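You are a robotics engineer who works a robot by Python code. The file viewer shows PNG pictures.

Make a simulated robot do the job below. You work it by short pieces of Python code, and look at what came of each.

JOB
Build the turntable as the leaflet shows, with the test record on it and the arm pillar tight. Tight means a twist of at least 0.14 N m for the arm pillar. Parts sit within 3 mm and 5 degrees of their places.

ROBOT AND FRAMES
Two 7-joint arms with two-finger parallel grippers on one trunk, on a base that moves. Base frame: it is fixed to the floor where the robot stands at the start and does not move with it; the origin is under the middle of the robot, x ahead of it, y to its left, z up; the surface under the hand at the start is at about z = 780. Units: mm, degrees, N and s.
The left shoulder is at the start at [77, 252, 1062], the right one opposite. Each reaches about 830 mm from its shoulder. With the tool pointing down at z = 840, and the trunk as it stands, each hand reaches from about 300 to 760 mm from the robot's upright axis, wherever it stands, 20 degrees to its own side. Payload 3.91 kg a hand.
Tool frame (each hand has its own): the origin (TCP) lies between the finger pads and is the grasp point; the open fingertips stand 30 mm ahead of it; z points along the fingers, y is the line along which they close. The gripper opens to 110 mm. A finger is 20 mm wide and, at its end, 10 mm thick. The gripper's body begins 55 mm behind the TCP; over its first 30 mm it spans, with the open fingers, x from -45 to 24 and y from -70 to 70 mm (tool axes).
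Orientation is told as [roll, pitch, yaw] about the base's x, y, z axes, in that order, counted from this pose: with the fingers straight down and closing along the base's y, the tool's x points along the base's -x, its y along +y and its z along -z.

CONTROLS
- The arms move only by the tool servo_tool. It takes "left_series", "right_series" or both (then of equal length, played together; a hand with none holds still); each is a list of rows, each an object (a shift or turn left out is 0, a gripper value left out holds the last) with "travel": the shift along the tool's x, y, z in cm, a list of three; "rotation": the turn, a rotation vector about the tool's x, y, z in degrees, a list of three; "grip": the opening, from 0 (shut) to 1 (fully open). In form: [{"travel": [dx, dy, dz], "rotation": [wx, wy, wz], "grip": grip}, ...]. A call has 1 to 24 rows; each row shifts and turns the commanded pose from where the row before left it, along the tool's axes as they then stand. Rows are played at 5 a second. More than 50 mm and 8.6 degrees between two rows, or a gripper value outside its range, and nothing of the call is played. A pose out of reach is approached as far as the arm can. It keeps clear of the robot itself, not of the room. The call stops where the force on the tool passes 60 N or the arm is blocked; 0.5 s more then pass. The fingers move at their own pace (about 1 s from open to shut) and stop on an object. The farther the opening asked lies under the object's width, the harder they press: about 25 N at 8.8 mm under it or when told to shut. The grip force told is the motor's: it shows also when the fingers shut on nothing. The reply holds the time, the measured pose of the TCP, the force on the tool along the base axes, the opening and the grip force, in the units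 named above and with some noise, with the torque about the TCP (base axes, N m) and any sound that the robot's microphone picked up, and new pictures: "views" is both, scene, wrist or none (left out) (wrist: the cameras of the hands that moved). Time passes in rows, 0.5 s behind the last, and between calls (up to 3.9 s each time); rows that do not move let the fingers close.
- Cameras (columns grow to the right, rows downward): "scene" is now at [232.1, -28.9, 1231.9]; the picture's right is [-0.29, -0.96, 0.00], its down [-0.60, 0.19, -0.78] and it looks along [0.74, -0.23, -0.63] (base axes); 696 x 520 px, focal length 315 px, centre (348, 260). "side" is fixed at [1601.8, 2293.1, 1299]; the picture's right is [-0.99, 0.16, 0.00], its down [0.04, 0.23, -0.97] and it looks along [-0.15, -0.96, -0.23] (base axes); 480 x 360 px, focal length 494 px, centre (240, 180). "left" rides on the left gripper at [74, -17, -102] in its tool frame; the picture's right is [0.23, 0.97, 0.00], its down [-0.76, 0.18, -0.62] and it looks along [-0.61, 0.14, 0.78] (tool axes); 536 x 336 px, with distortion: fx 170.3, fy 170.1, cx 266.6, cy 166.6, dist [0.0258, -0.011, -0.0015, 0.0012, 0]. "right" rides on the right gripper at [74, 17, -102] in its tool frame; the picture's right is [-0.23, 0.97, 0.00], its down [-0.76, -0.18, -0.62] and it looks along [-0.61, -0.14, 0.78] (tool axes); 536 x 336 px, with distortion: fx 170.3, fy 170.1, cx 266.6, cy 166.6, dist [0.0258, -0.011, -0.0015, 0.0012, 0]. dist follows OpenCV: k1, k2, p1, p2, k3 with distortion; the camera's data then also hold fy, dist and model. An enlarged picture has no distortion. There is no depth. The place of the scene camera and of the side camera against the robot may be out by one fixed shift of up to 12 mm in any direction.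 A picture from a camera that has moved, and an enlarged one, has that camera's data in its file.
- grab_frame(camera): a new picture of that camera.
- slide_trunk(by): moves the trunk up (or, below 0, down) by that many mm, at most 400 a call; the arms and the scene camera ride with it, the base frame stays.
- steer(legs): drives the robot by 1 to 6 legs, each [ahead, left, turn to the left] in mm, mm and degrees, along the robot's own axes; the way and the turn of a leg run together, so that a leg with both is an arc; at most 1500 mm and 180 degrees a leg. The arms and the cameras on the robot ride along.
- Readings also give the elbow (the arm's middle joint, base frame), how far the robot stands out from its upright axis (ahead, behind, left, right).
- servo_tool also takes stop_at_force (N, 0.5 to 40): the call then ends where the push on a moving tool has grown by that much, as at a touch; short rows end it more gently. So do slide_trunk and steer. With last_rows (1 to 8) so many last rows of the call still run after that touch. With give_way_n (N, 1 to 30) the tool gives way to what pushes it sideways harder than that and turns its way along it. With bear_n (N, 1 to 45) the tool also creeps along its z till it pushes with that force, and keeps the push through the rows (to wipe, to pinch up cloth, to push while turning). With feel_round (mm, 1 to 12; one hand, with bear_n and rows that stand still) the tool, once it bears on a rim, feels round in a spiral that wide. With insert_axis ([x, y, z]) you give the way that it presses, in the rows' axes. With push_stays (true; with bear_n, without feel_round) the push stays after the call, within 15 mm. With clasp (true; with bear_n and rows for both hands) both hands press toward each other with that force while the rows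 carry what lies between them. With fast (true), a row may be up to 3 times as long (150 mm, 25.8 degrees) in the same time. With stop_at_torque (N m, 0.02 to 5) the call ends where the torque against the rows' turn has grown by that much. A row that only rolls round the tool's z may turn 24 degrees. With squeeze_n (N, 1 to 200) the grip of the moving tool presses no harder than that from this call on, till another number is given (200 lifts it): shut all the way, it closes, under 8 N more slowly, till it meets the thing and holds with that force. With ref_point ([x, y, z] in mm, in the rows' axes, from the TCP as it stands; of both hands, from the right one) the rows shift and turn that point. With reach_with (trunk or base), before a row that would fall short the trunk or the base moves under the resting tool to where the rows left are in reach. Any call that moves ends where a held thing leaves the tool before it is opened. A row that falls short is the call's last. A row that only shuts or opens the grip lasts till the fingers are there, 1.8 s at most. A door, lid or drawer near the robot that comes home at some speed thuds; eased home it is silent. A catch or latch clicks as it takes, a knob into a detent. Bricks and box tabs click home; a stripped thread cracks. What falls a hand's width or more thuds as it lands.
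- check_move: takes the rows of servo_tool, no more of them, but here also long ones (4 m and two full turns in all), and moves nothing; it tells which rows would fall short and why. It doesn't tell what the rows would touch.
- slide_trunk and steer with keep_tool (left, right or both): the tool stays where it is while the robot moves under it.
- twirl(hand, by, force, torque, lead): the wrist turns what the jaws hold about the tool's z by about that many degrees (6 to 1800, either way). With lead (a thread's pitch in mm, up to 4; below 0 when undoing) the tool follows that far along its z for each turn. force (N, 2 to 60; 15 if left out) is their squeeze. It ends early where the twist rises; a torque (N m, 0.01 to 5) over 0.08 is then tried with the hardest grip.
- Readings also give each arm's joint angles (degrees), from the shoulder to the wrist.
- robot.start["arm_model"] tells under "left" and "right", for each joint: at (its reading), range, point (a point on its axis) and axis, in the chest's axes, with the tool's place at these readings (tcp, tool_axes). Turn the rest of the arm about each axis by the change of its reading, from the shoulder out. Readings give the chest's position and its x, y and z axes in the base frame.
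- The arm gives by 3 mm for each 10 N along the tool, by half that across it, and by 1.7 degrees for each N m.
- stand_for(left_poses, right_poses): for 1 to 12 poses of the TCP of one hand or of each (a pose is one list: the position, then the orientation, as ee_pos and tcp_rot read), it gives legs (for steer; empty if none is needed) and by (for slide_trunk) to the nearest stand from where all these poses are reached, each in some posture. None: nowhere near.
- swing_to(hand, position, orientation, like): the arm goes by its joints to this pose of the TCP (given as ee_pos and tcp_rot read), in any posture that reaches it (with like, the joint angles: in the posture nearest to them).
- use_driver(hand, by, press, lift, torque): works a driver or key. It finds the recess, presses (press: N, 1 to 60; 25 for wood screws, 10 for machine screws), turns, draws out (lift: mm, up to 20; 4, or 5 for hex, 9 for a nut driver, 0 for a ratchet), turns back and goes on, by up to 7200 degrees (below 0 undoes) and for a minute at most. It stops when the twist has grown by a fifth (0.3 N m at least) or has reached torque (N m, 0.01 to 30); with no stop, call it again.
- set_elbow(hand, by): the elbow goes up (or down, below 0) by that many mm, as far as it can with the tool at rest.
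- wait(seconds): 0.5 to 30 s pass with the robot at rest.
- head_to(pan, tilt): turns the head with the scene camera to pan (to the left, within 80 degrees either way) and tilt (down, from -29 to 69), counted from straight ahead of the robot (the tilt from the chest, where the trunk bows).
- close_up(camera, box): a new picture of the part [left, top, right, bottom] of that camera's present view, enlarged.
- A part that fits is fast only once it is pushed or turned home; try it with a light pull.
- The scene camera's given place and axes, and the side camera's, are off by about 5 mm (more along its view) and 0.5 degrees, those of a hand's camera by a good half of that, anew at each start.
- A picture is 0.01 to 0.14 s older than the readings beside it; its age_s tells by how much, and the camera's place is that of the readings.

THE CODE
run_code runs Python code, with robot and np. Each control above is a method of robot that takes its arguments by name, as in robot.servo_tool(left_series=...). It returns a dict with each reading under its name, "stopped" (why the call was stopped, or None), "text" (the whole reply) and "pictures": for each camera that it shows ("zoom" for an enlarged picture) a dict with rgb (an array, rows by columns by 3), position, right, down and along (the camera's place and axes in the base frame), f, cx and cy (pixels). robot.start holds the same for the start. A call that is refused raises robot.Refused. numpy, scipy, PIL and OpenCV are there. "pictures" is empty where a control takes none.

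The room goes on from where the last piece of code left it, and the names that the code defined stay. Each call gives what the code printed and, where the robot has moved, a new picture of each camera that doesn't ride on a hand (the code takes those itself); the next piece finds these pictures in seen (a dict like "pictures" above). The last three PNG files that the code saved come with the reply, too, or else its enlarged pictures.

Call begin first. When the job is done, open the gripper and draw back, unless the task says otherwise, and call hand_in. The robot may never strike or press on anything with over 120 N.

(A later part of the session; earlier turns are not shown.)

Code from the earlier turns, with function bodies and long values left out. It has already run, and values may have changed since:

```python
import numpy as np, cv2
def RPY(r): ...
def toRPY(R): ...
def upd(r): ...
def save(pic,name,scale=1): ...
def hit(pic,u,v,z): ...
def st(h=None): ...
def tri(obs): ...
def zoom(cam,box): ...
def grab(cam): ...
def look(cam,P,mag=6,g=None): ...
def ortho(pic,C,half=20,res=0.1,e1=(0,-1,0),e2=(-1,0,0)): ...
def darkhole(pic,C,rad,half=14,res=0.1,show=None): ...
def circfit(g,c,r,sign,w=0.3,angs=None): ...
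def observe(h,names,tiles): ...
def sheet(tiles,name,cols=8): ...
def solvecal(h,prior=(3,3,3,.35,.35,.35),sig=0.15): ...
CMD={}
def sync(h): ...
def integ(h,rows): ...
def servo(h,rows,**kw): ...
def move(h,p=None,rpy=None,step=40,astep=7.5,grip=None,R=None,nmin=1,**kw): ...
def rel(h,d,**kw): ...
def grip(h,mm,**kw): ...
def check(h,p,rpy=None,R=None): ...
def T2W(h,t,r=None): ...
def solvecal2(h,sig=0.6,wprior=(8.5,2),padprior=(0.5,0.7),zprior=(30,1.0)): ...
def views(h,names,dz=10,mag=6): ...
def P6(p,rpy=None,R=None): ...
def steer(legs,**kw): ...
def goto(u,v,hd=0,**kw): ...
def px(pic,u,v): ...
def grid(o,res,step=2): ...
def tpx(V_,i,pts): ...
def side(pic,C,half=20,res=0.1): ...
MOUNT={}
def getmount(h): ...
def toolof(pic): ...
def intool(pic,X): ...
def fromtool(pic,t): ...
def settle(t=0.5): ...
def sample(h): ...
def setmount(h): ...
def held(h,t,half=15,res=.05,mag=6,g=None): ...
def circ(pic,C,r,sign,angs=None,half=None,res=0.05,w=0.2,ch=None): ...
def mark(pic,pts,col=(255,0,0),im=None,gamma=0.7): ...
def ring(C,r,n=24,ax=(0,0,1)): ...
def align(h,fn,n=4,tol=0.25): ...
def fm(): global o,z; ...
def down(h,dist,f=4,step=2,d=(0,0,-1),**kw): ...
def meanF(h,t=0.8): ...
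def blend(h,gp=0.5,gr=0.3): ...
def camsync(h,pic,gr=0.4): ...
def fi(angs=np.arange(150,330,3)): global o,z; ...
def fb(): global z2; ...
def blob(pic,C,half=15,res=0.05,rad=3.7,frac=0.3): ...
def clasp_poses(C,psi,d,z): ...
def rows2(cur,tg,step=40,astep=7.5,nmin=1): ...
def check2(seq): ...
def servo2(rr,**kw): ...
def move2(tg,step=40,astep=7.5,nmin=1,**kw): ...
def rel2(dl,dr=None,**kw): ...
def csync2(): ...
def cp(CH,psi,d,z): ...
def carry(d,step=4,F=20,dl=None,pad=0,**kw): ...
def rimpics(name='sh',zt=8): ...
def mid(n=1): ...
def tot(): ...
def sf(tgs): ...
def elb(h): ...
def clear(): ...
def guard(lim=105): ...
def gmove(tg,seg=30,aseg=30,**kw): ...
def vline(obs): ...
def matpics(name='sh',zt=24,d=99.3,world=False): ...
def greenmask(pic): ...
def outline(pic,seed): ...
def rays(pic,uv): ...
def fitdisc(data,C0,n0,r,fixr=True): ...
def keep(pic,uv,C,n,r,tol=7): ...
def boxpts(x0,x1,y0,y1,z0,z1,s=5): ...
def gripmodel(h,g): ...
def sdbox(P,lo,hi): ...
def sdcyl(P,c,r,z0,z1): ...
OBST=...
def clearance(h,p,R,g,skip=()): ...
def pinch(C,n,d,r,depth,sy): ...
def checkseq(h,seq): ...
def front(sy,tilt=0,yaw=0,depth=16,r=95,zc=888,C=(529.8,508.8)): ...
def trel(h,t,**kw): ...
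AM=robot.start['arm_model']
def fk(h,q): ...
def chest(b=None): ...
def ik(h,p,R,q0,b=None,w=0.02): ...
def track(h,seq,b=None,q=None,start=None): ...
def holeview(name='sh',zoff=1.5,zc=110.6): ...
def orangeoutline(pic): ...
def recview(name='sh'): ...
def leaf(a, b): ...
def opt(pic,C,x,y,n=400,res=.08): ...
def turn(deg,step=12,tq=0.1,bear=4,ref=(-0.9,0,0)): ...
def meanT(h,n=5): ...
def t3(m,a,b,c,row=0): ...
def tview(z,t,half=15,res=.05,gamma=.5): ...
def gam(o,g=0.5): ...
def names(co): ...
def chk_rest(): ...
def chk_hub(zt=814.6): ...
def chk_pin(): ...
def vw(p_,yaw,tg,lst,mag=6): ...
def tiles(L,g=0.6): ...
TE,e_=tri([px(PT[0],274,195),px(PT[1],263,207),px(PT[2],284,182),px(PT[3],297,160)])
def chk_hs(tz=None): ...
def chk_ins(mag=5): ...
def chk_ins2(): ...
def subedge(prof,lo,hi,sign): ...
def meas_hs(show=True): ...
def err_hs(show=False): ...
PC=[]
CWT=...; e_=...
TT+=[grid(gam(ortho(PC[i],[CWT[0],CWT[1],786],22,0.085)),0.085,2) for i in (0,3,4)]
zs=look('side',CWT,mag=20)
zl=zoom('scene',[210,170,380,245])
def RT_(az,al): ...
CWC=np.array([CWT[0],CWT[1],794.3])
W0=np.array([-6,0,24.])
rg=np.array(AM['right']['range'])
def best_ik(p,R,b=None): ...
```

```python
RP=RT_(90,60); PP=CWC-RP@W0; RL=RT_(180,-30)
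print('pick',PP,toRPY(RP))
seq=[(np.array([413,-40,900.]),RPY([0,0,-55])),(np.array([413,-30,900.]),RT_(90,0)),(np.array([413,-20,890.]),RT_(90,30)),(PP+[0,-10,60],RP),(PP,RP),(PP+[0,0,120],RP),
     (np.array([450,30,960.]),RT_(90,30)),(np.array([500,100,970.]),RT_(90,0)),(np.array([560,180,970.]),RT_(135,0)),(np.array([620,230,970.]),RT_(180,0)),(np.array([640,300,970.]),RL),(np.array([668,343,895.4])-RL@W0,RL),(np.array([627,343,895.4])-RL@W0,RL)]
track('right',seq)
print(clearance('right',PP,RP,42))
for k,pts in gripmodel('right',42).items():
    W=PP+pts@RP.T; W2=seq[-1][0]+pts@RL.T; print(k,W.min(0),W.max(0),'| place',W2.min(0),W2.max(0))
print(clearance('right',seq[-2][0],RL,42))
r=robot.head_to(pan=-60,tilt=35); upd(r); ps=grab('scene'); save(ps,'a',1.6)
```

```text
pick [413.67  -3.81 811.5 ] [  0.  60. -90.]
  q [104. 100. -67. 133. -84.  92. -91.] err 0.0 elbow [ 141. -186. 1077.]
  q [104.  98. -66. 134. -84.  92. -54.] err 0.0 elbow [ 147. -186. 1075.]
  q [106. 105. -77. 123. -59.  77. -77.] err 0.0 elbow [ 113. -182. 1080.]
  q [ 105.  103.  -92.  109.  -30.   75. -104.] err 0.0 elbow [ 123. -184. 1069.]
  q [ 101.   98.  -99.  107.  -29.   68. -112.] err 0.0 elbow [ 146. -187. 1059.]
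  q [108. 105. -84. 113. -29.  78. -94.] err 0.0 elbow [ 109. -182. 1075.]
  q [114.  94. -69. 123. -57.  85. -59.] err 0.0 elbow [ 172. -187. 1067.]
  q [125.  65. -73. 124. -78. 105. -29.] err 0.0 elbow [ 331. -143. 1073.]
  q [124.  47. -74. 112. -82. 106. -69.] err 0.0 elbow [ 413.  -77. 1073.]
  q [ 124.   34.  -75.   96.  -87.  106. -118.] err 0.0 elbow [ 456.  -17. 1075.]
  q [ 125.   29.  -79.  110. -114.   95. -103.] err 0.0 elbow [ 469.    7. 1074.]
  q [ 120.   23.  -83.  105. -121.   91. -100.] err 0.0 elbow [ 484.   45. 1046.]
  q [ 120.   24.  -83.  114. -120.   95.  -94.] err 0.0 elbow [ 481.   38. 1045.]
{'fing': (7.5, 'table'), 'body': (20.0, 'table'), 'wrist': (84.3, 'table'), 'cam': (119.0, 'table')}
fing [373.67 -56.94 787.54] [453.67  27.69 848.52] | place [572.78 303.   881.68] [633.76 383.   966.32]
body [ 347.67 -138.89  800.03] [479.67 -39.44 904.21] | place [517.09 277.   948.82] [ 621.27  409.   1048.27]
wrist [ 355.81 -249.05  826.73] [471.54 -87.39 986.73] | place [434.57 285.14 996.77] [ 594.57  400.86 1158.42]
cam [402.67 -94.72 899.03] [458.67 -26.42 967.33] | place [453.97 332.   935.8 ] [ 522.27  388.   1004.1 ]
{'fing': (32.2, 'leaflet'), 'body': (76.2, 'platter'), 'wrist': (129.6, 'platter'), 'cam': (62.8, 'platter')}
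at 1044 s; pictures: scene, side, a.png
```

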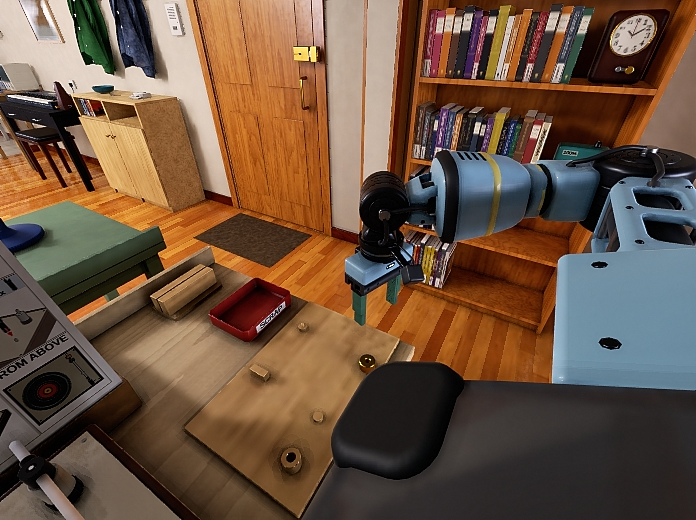

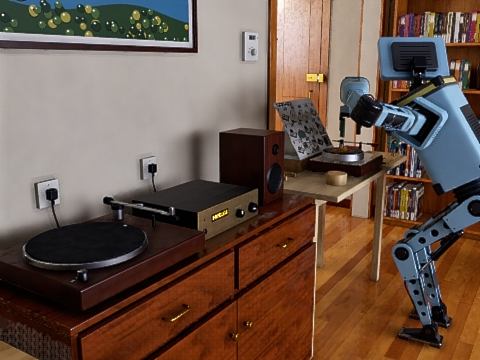

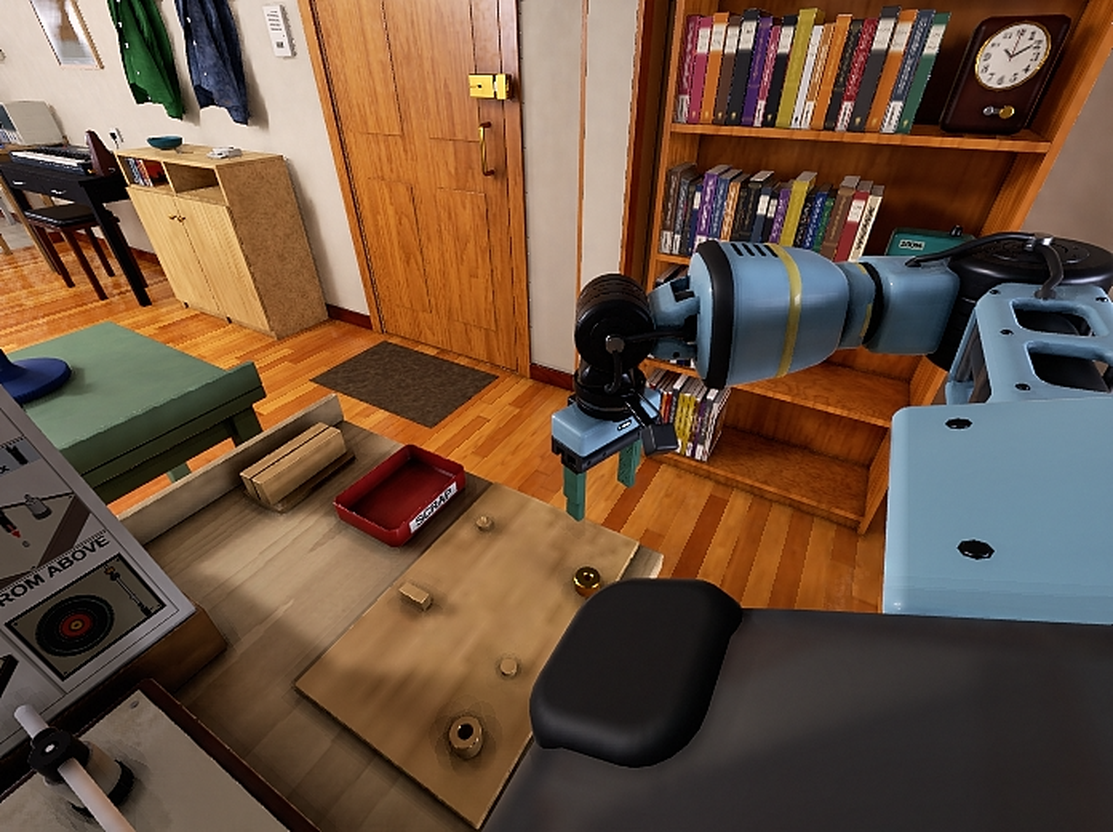

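```python
print('bookcase foot',hit(ps,540,331,0),hit(ps,410,290,0))
upd(robot.head_to(pan=-25,tilt=50))
move('right',(440,-70,900),step=25,grip=44/110)
move('right',(425,-45,900),rpy=[0,0,-55],step=25,astep=7)
move('right',(413,-30,900),R=RT_(90,0),step=25,astep=7)
move('right',(413,-20,890),R=RT_(90,30),step=25,astep=6)
move('right',PP+[0,-5,65],R=RP,step=25,astep=5); settle(0.8)
g_=grab('right'); camsync('right',g_); st('right')
move('right',PP+[0,0,30],R=RP,step=8); settle(0.8); st('right')
def chk_cw():
    g_=grab('right'); pT,RT=toolof(g_); print('tool',pT,toRPY(RT), 'weight ctr in tool',intool(g_,CWC))
    zq=look('right',CWT,mag=4,g=g_)
    a_=grid(gam(ortho(zq,CWT,30,0.075),0.7),0.075,2)
    zs=look('side',CWT+[0,0,5],mag=18); b_=cv2.resize(gam(zs['rgb'],0.7),(1066,800),interpolation=cv2.INTER_CUBIC)[:,133:933]
    sheet([a_,b_],'a',2); return zq
zq=chk_cw()
```

```text
bookcase foot [  -27.62 -1152.1      0.  ] [  670.89 -1127.98     0.  ]
right p [411.58  -9.64 877.2 ] rpy [  0.   59.8 -89.8] F [-0.22  0.87  0.2 ] T [0.01 0.05 0.01] open 43.8 gf 0.1 q [98.6, 103.4, -86.0, 111.0, -28.5, 73.6, -104.1]
right p [413.26  -2.88 842.5 ] rpy [  0.   59.9 -89.9] F [ 0.87  0.22 -0.7 ] T [ 0.01 -0.01  0.02] open 43.8 gf 0.1 q [95.2, 100.3, -89.4, 109.7, -28.8, 69.1, -108.9]
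tool [415.32  -1.72 841.89] [  0.15  59.96 -89.75] weight ctr in tool [-33.34  -1.68  37.41]
at 1055 s; pictures: scene, side, a.png
```

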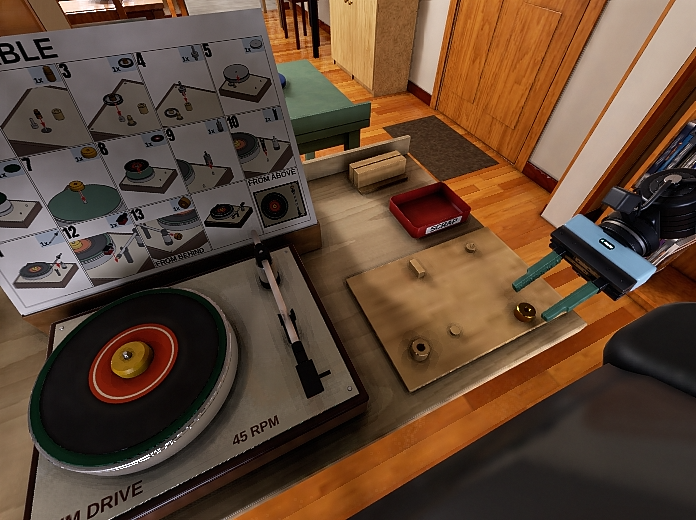

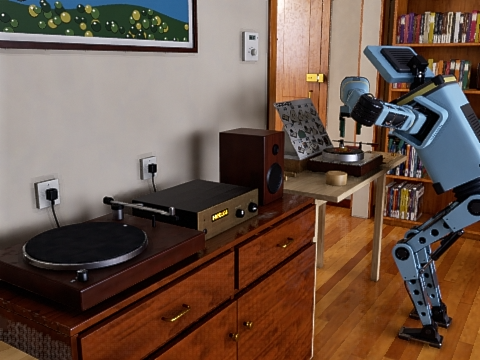

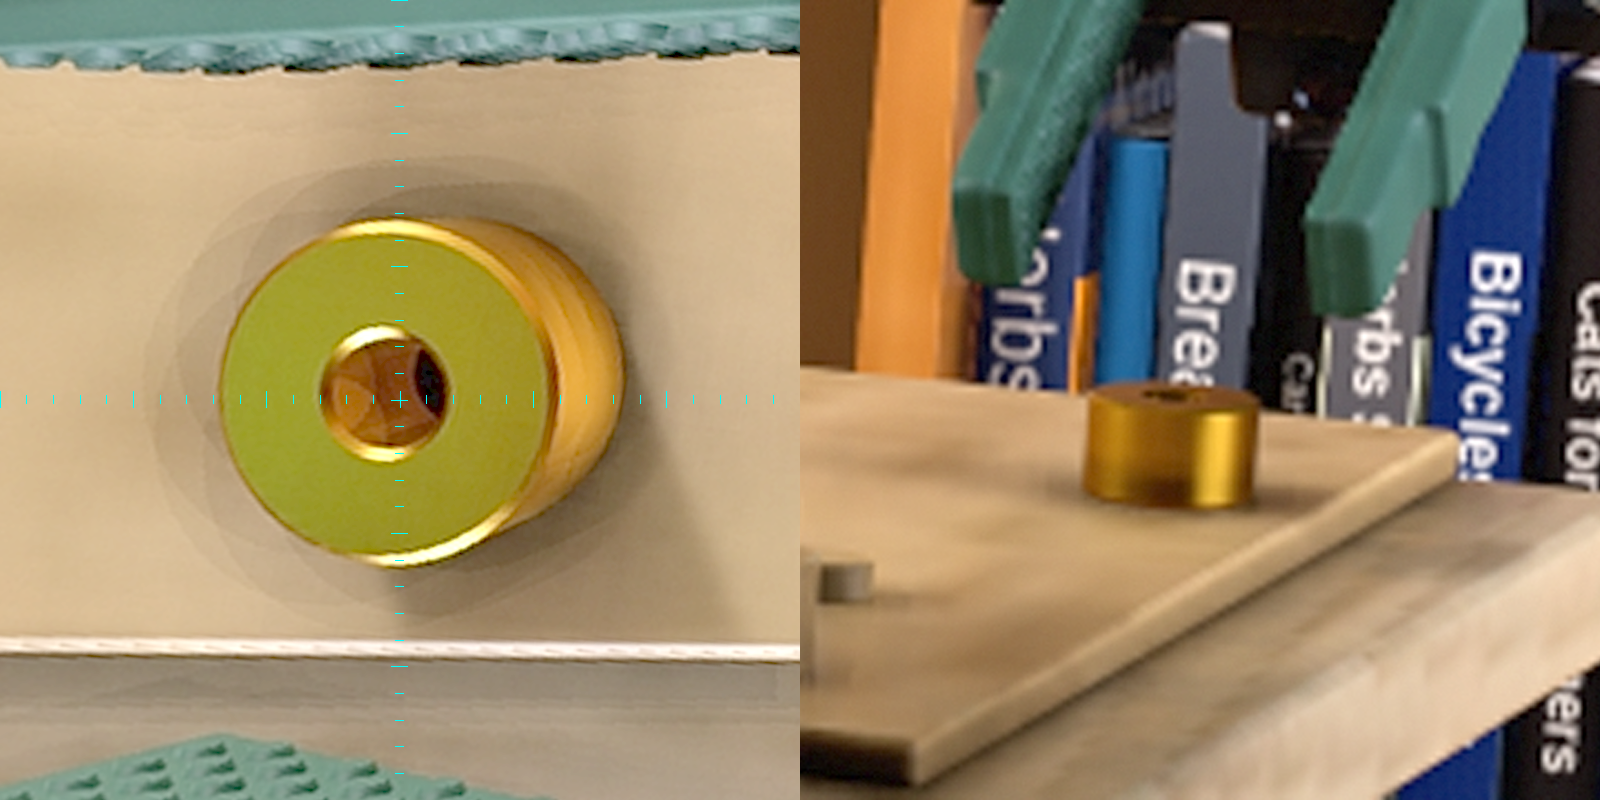

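```python
CMD['right']=(toolof(zq)[0].copy(),CMD['right'][1])
rel('right',(-1.1,-1.0,-20),step=5,stop_at_force=3)
r=down('right',14,f=2,step=1); settle(0.5); st('right')
if r['stopped']: rel('right',(0,0,1.3),step=1)
settle(0.7); st('right')
zq=chk_cw()
```

```text
>> stopped in row 13 (right hand): the force on the tool changed by as much as was asked; the commanded pose now lies on the row's line, as far along as the tool got
stopped: stopped in row 13 (right hand): the force on the tool changed by as much as was asked; the commanded pose now lies on the row's line, as far along as the tool got
right p [412.82  -2.07 810.9 ] rpy [ -0.1  59.9 -89.8] F [-0.72 -0.09  0.8 ] T [0.04 0.03 0.  ] open 43.8 gf 0.0 q [92.7, 97.8, -92.1, 107.3, -28.2, 66.6, -113.6]
STOPPED: stopped in row 13 (right hand): the force on the tool changed by as much as was asked; the commanded pose now lies on the row's line, as far along as the tool got
right p [413.05  -2.8  811.4 ] rpy [ -0.1  59.9 -89.8] F [ 0.5   0.04 -0.3 ] T [0.02 0.02 0.03] open 43.8 gf 0.1 q [92.7, 97.7, -92.0, 107.1, -28.2, 66.7, -113.6]
right p [413.49  -3.61 813.  ] rpy [ -0.1  59.9 -89.8] F [-0.11  0.43 -0.2 ] T [ 0.05  0.02 -0.01] open 43.8 gf 0.0 q [92.7, 97.9, -91.9, 107.2, -28.2, 66.9, -113.5]
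tool [414.04  -5.4  812.51] [  0.23  59.89 -89.64] weight ctr in tool [-6.03 -0.35 25.9 ]
at 1061 s; pictures: scene, side, a.png
```

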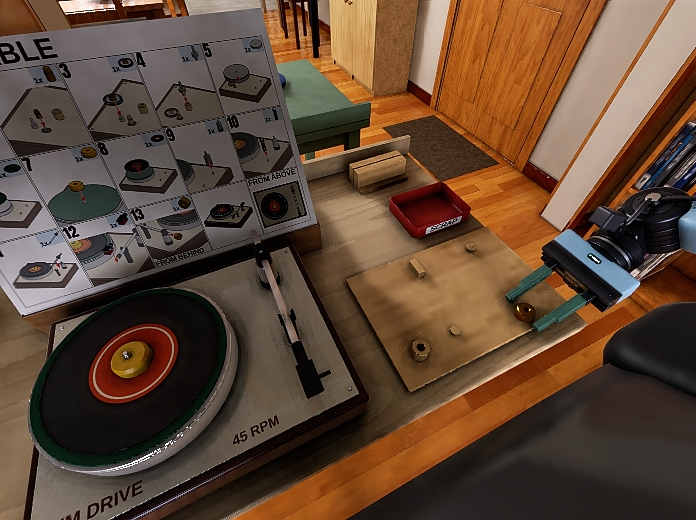

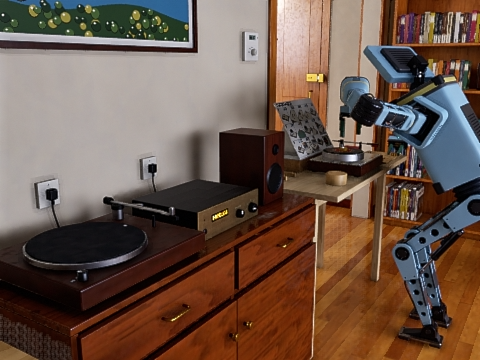

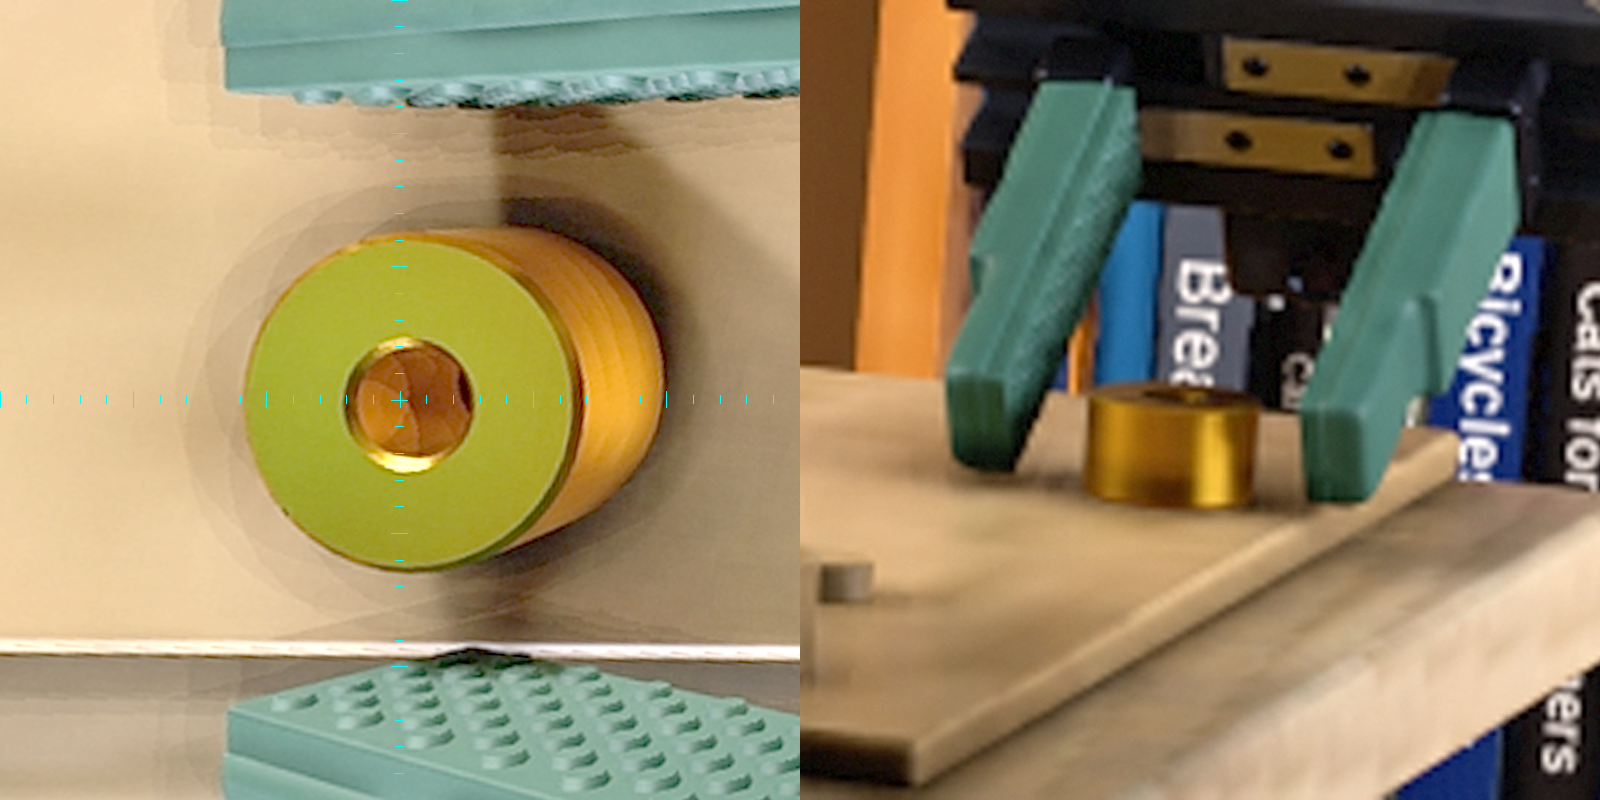

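```python
grip('right',31)
r=grip('right',0,squeeze_n=200); settle(0.6); st('right')
B_=np.array([-np.sin(np.radians(60)),0,0.5])   # bore direction in tool (from front face to rear face)
def cwview(tc,half=20,res=0.05,mag=5,g_=None):
    g_=g_ or grab('right'); zq=look('right',fromtool(g_,tc),mag=mag,g=g_); p_,R_=toolof(zq)
    e2=R_@np.cross(B_,[0,1,0]); 
    return zq,grid(gam(ortho(zq,fromtool(zq,tc),half,res,e1=-R_[:,1],e2=-e2),0.7),res,1)
WF=np.array([-6.45,-0.3,25.2])-9*B_; print(WF)
zq,v0=cwview(WF)
r=down('right',25,f=5,step=2.5,d=(0,0,1)); settle(0.7); st('right')
zq,v1=cwview(WF)
sheet([v0,v1],'a',2)
zs=look('side',CWT+[0,0,20],mag=18); save(gam(zs['rgb'],0.7),'b',2)
```

```text
right p [413.64  -3.48 812.9 ] rpy [ -0.1  59.9 -89.8] F [ 0.35 -0.1  -1.  ] T [-0.03  0.03  0.03] open 25.3 gf 25.1 q [92.7, 97.8, -91.9, 107.2, -28.2, 66.9, -113.5]
[ 1.34 -0.3  20.7 ]
stopped: None
right p [411.89  -2.22 838.7 ] rpy [ -0.   59.9 -89.7] F [-0.11 -0.63 -1.3 ] T [-0.02 -0.01  0.02] open 25.3 gf 25.0 q [93.6, 100.1, -88.9, 109.5, -28.5, 68.6, -110.0]
right p [411.89  -2.22 838.4 ] rpy [ -0.   59.9 -89.7] F [-0.16 -0.27 -1.3 ] T [-0.01 -0.01  0.01] open 25.3 gf 25.0 q [93.6, 100.1, -89.0, 109.5, -28.5, 68.6, -110.0]
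at 1066 s; pictures: scene, side, a.png, b.png
```

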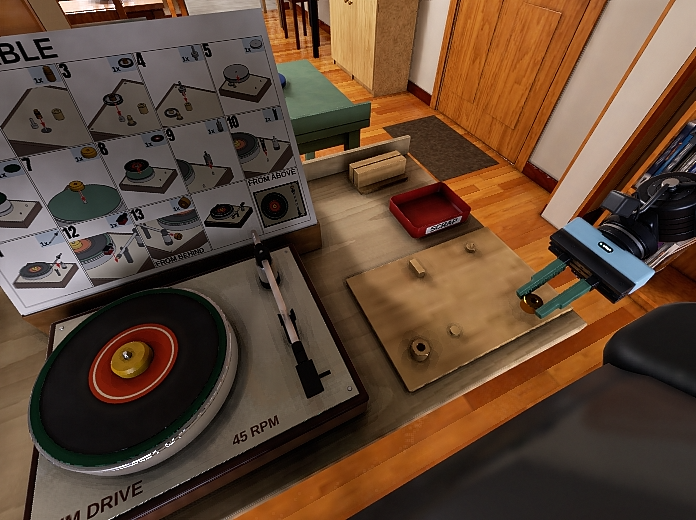

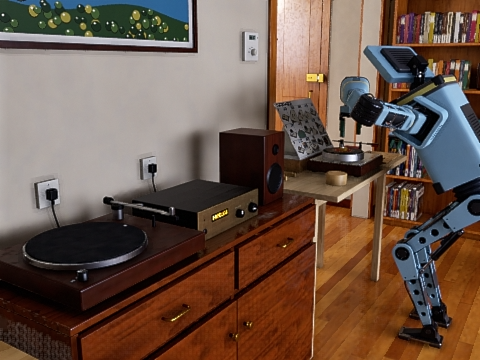

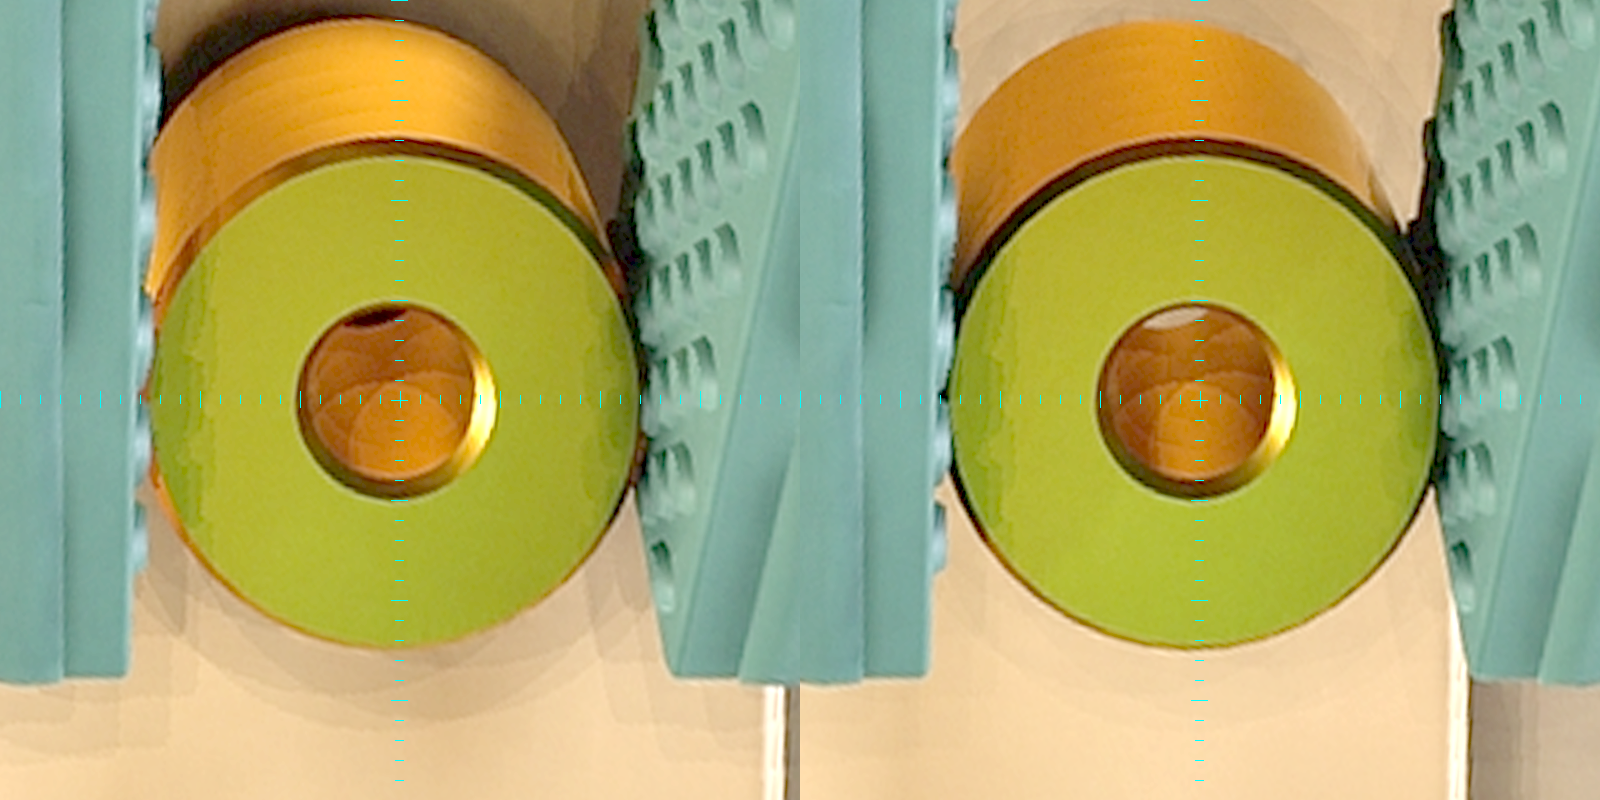

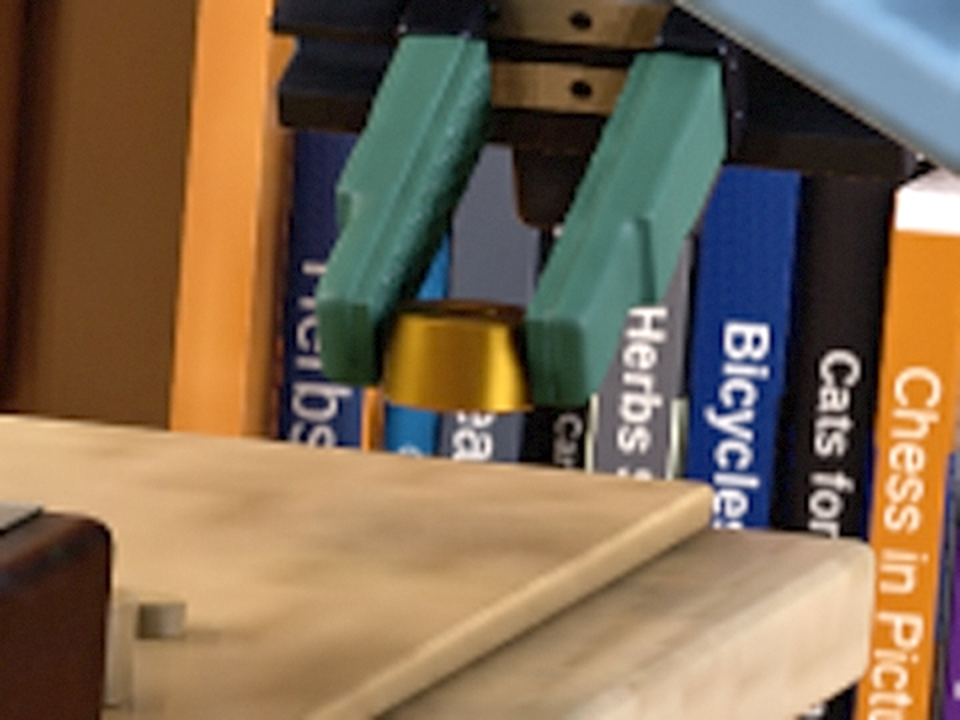

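```python
WF=np.array([1.34,-0.1,20.7])
move('right',PP+[0,0,120],R=RP,step=20)
move('right',(450,30,960),R=RT_(90,30),step=20,astep=5)
move('right',(500,100,970),R=RT_(90,0),step=20,astep=5)
move('right',(560,170,970),R=RT_(135,0),step=20,astep=6)
move('right',(610,215,975),R=RT_(180,0),step=20,astep=6)
RL=RT_(179.5,-30)
move('right',(640,270,975),R=RL,step=15,astep=5); settle(0.6)
upd(robot.head_to(pan=-12,tilt=50))
g_=grab('right'); camsync('right',g_)
move('right',np.array([660,342.8,935])-RL@WF,R=RL,step=12); settle(0.8); st('right')
g_=grab('right'); camsync('right',g_)
zq,v1=cwview(WF,g_=g_); print('face',fromtool(g_,WF))
save(v1,'a'); save(gam(g_['rgb'],0.7),'b',2)
zs=look('side',TE+[0,0,20],mag=12); save(gam(zs['rgb'],0.7),'c',2)
```

```text
right p [648.94 343.63 952.5 ] rpy [  0.1 -30.2  -0.6] F [ 0.05 -0.36 -0.9 ] T [-0.02 -0.01 -0.01] open 25.3 gf 25.3 q [126.7, 22.7, -86.8, 104.9, -114.4, 89.5, -98.1]
face [659.6  343.   934.13]
at 1081 s; pictures: scene, side, a.png, b.png, c.png
```

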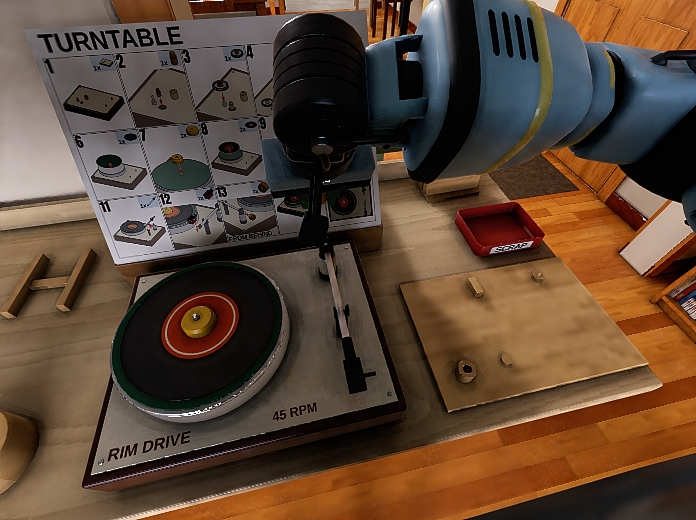

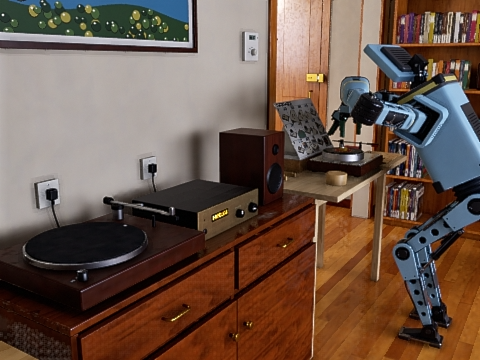

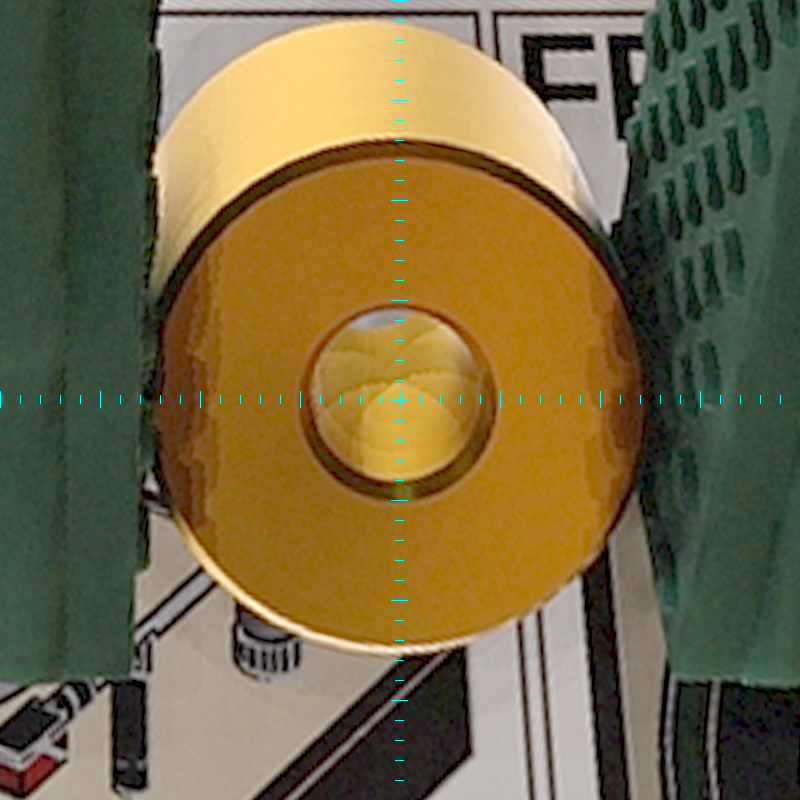

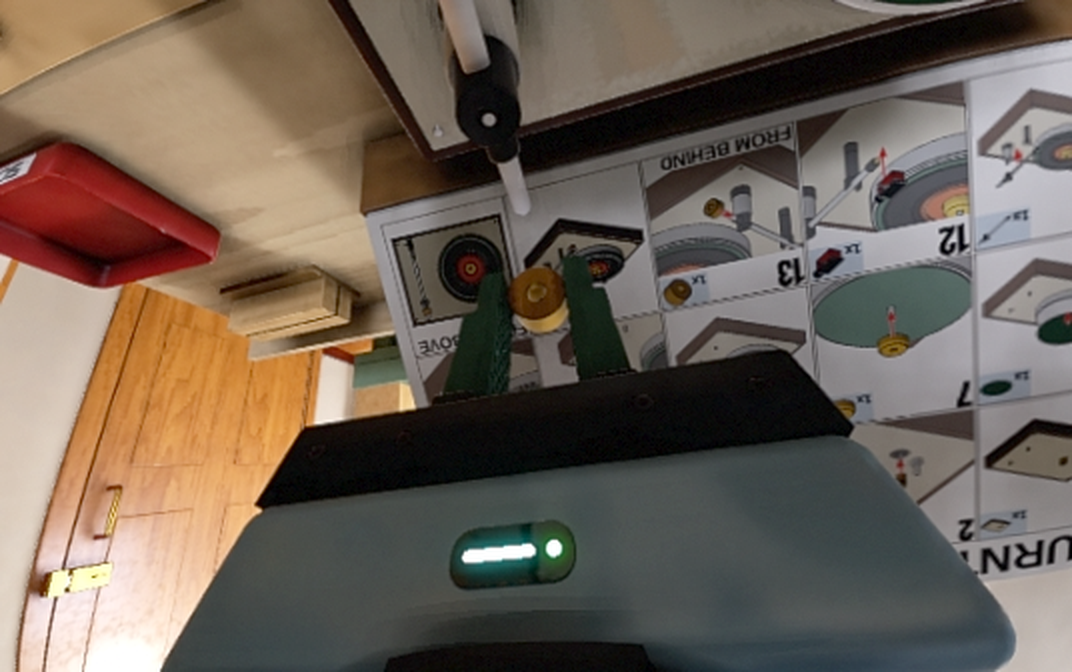

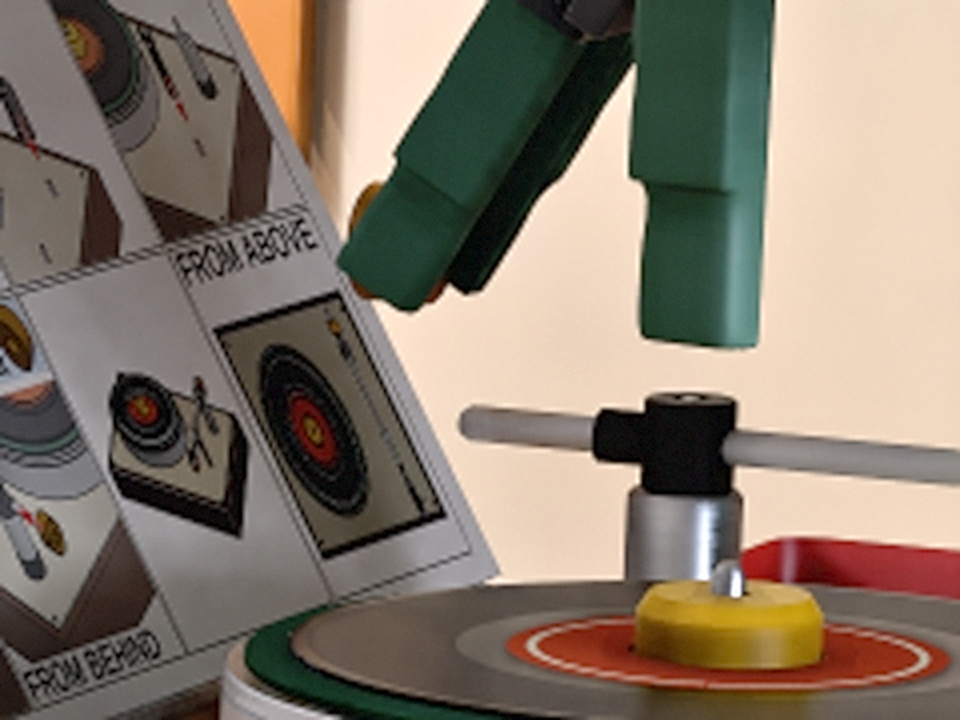

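```python
move('right',np.array([659,342.8,895.6])-RL@WF,R=RL,step=4,stop_at_force=3); settle(0.8); st('right')
def chk_w(name='a'):
    g_=grab('right'); print('face',fromtool(g_,WF),toRPY(toolof(g_)[1]))
    zq,v1=cwview(WF,g_=g_,half=20,res=0.05)
    zs=look('side',TE+[-5,0,0],mag=20); b_=cv2.resize(gam(zs['rgb'],0.6),(1066,800),interpolation=cv2.INTER_CUBIC)[:,133:933]
    sheet([v1,b_],name,2); return zq,zs
zq,zs=chk_w()
```

```text
right p [650.9  344.27 915.  ] rpy [  0.1 -30.2  -0.7] F [-0.78 -0.02 -0.7 ] T [-0.03  0.01 -0.02] open 25.3 gf 24.9 q [123.3, 22.7, -89.4, 105.2, -118.6, 86.9, -96.6]
face [660.86 342.86 895.31] [  0.12 -30.25  -0.6 ]
at 1084 s; pictures: scene, side, a.png
```

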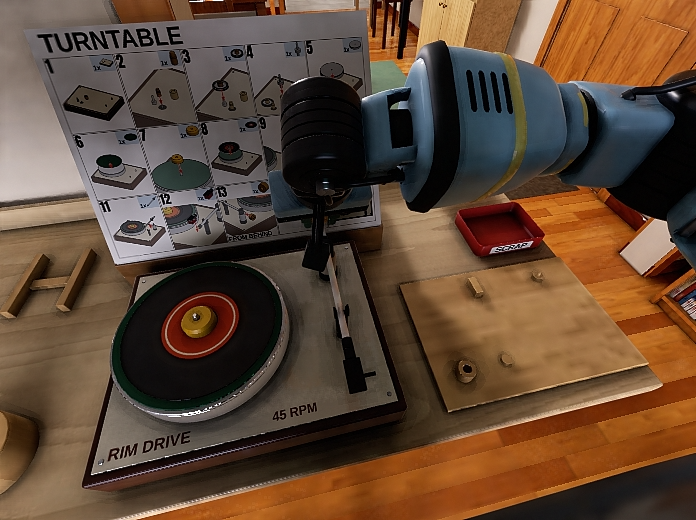

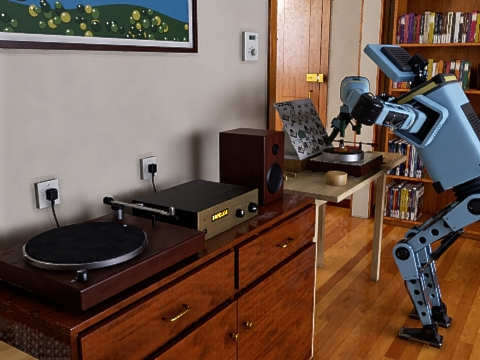

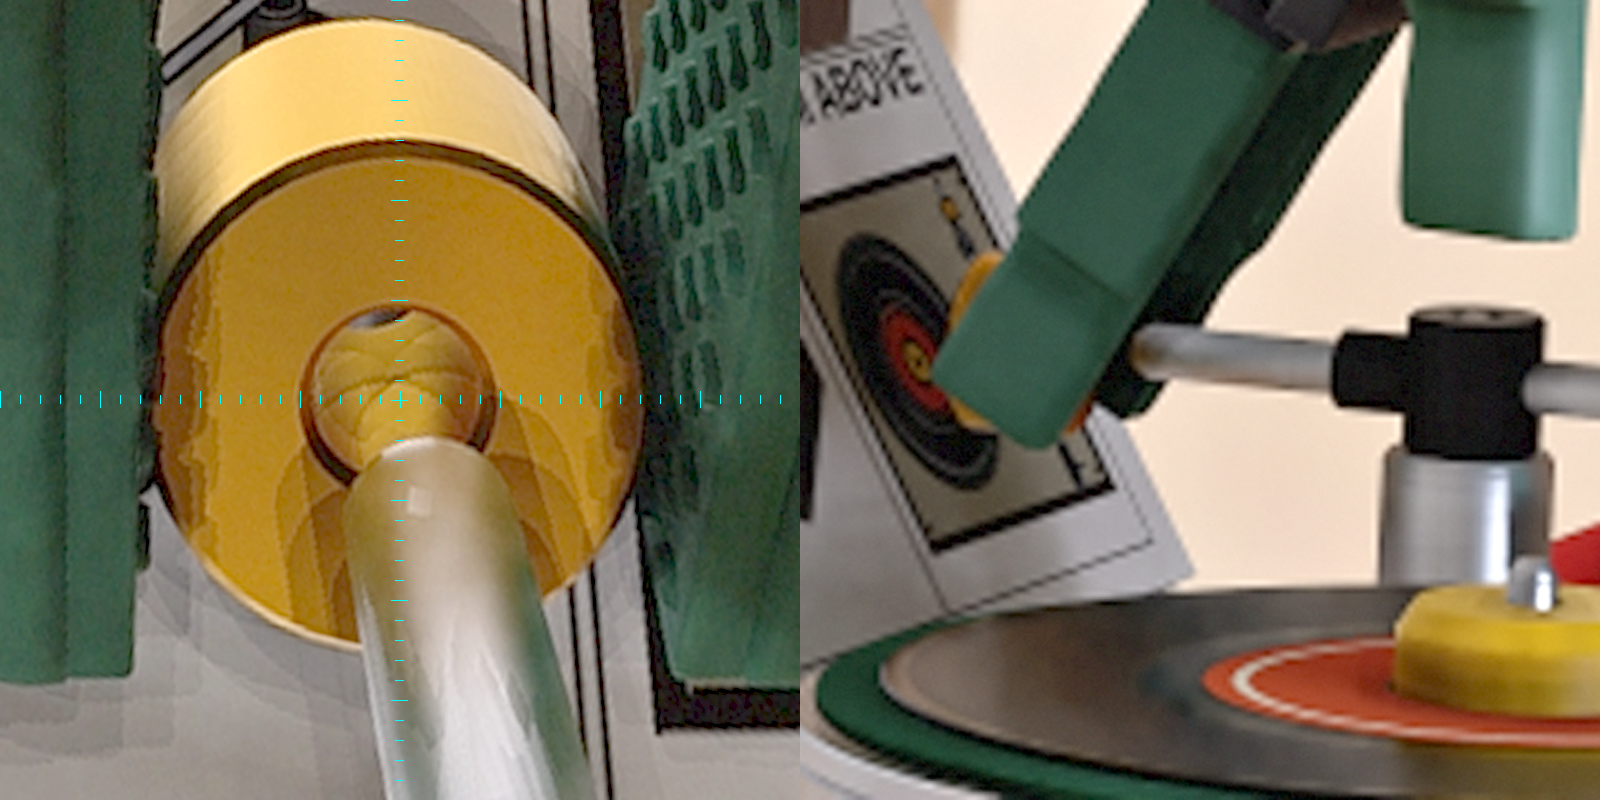

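```python
CMD['right']=(toolof(zq)[0].copy(),CMD['right'][1])
rel('right',(-2,0.3,0.7),step=2)
r=down('right',6,f=3,step=1.5,d=(-1,0.008,0)); settle(0.7)
def overlay(v,g,dy=0,dz=0,res=0.05,r=4.0,col=(255,0,255)):
    # circle of the stub at gap g in front of the face, offset dy (left), dz (up)
    cam=np.array(MOUNT['right'][0])-WF; al=-cam@B_; up=np.cross(B_,[0,1,0]); up=up if up@cam>0 else -up
    cu=cam@up; cy=cam[1]; k=al/(al-g); c=v.shape[0]/2
    y_=cy+(dy-cy)*k; z_=cu+(dz-cu)*k
    cv2.circle(v,(int(round((c-y_/res)*8)),int(round((c-z_/res)*8))),int(r*k/res*8),col,1,cv2.LINE_AA,3); return v
zq,zs=chk_w()
```

```text
stopped: None
right p [642.92 342.77 915.9 ] rpy [  0.1 -30.2  -0.6] F [-0.25  0.44 -0.1 ] T [-0.02  0.01  0.  ] open 25.3 gf 24.5 q [123.5, 23.1, -89.2, 106.9, -118.3, 87.7, -95.6]
face [652.33 343.51 898.98] [ -0.02 -30.13  -0.53]
at 1087 s; pictures: scene, side, a.png
```

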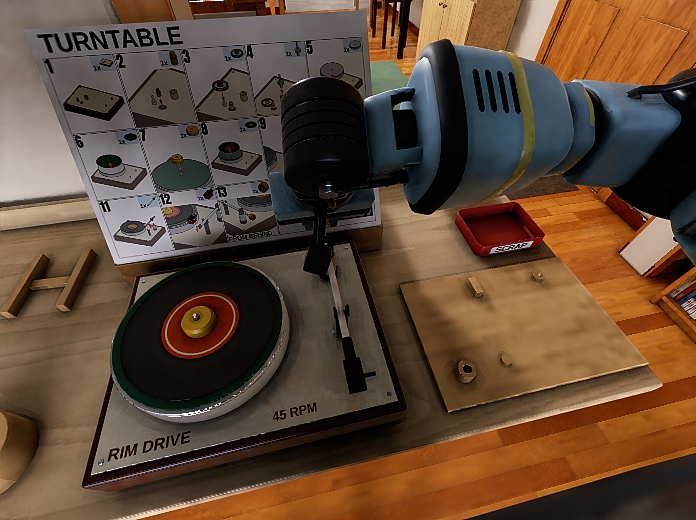

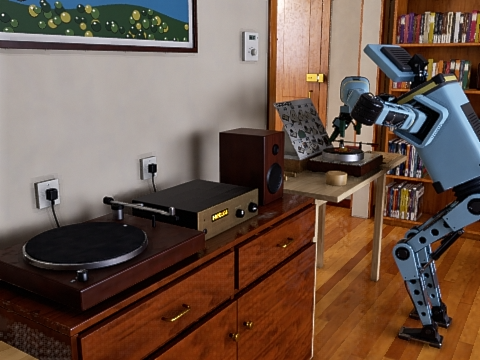

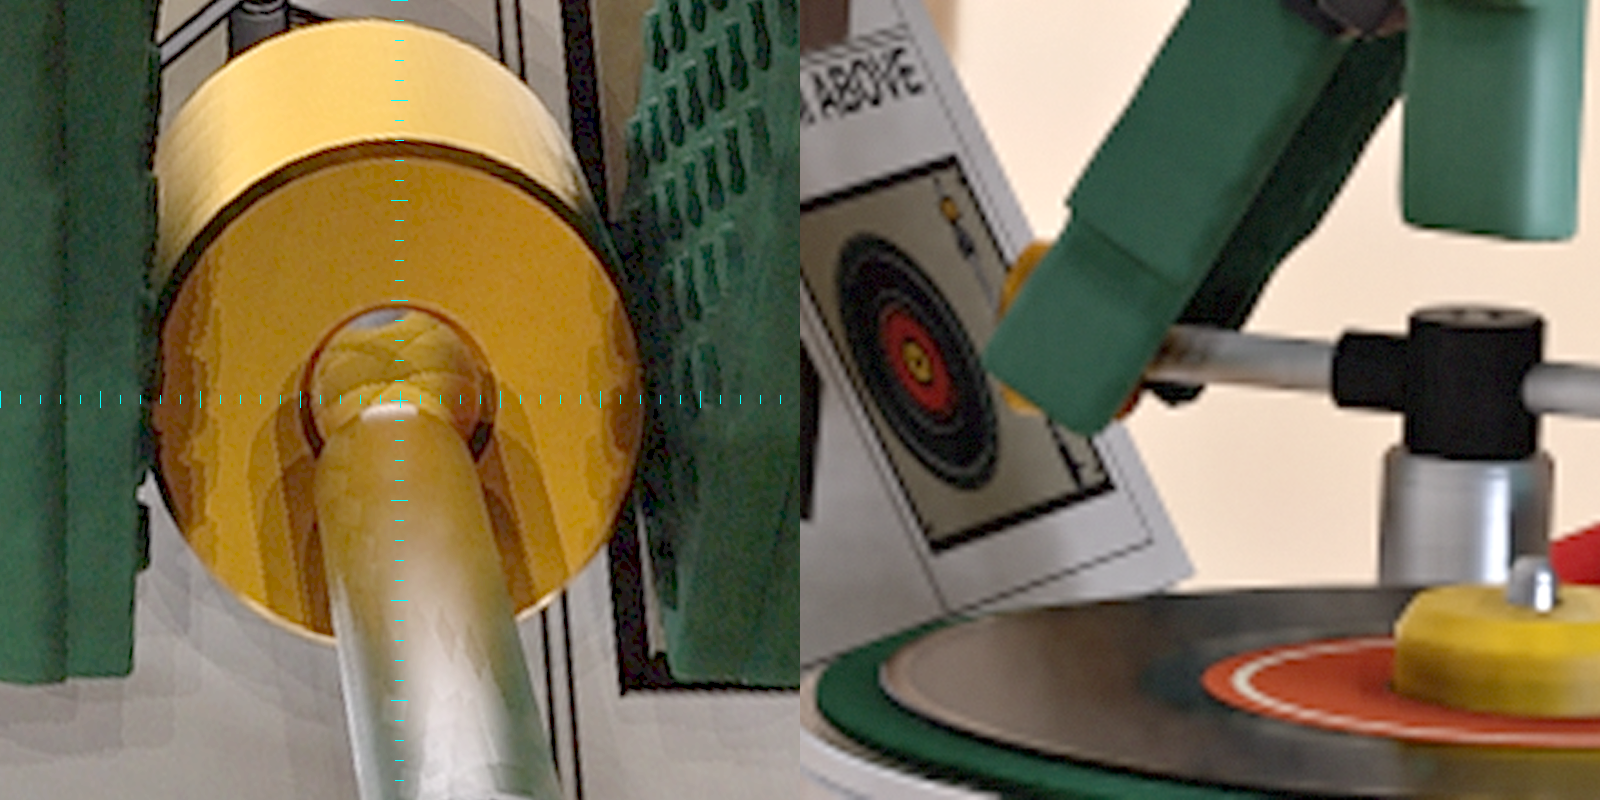

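```python
def sideimg():
    zs=look('side',TE+[-5,0,0],mag=20); return cv2.resize(gam(zs['rgb'],0.6),(1066,800),interpolation=cv2.INTER_CUBIC)[:,133:933]
REFS=sideimg()
def gmask(b):
    b=b.astype(np.float32); return cv2.GaussianBlur(np.clip((b[...,1]-b[...,0])/(b[...,1]+10)*3,0,1)*np.clip((b[...,1]-35)/25,0,1),(0,0),1.5)
TPL=gmask(REFS)[170:445,170:375]
def meas_w(show=True):
    b_=sideimg(); m=cv2.matchTemplate(gmask(b_),TPL,cv2.TM_CCOEFF_NORMED); _,sc,_,(x_,y_)=cv2.minMaxLoc(m)
    sx,sy=x_-170,y_-170
    zq=look('right',fromtool(grab('right'),WF),mag=5); p_,R_=toolof(zq); e2=R_@np.cross(B_,[0,1,0])
    o_=ortho(zq,fromtool(zq,WF),20,0.05,e1=-R_[:,1],e2=-e2)
    sat=(o_[...,0].astype(float)-o_[...,2])/(o_[...,0]+10.)
    ups=-(sy-0.082*sx)/6.9; ez=-2.0-ups; gap=1.7-sx/5.8
    cs=[]
    for row in (590,605,620):
        pr=sat[row-4:row+5].mean(0); l_=subedge(pr,250,420,-1); r_=subedge(pr,l_.__int__()+160,l_.__int__()+215,1)
        cs.append(((l_+r_)/2-400)*0.05-(row-402)*0.05*17.1/70)
    ey=-np.median(cs)+ez*17.1/70
    print('score %.2f shift %d %d | ey %.2f ez %.2f gap %.2f'%(sc,sx,sy,ey,ez,gap),np.round(cs,2))
    if show: sheet([grid(gam(o_,0.7),0.05,1),b_],'a',2)
    return ey,ez,gap
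meas_w()
```

```text
score 1.00 shift 0 0 | ey 0.94 ez -2.00 gap 1.70 [-1.42 -1.43 -1.66]
at 1087 s; pictures: a.png
```

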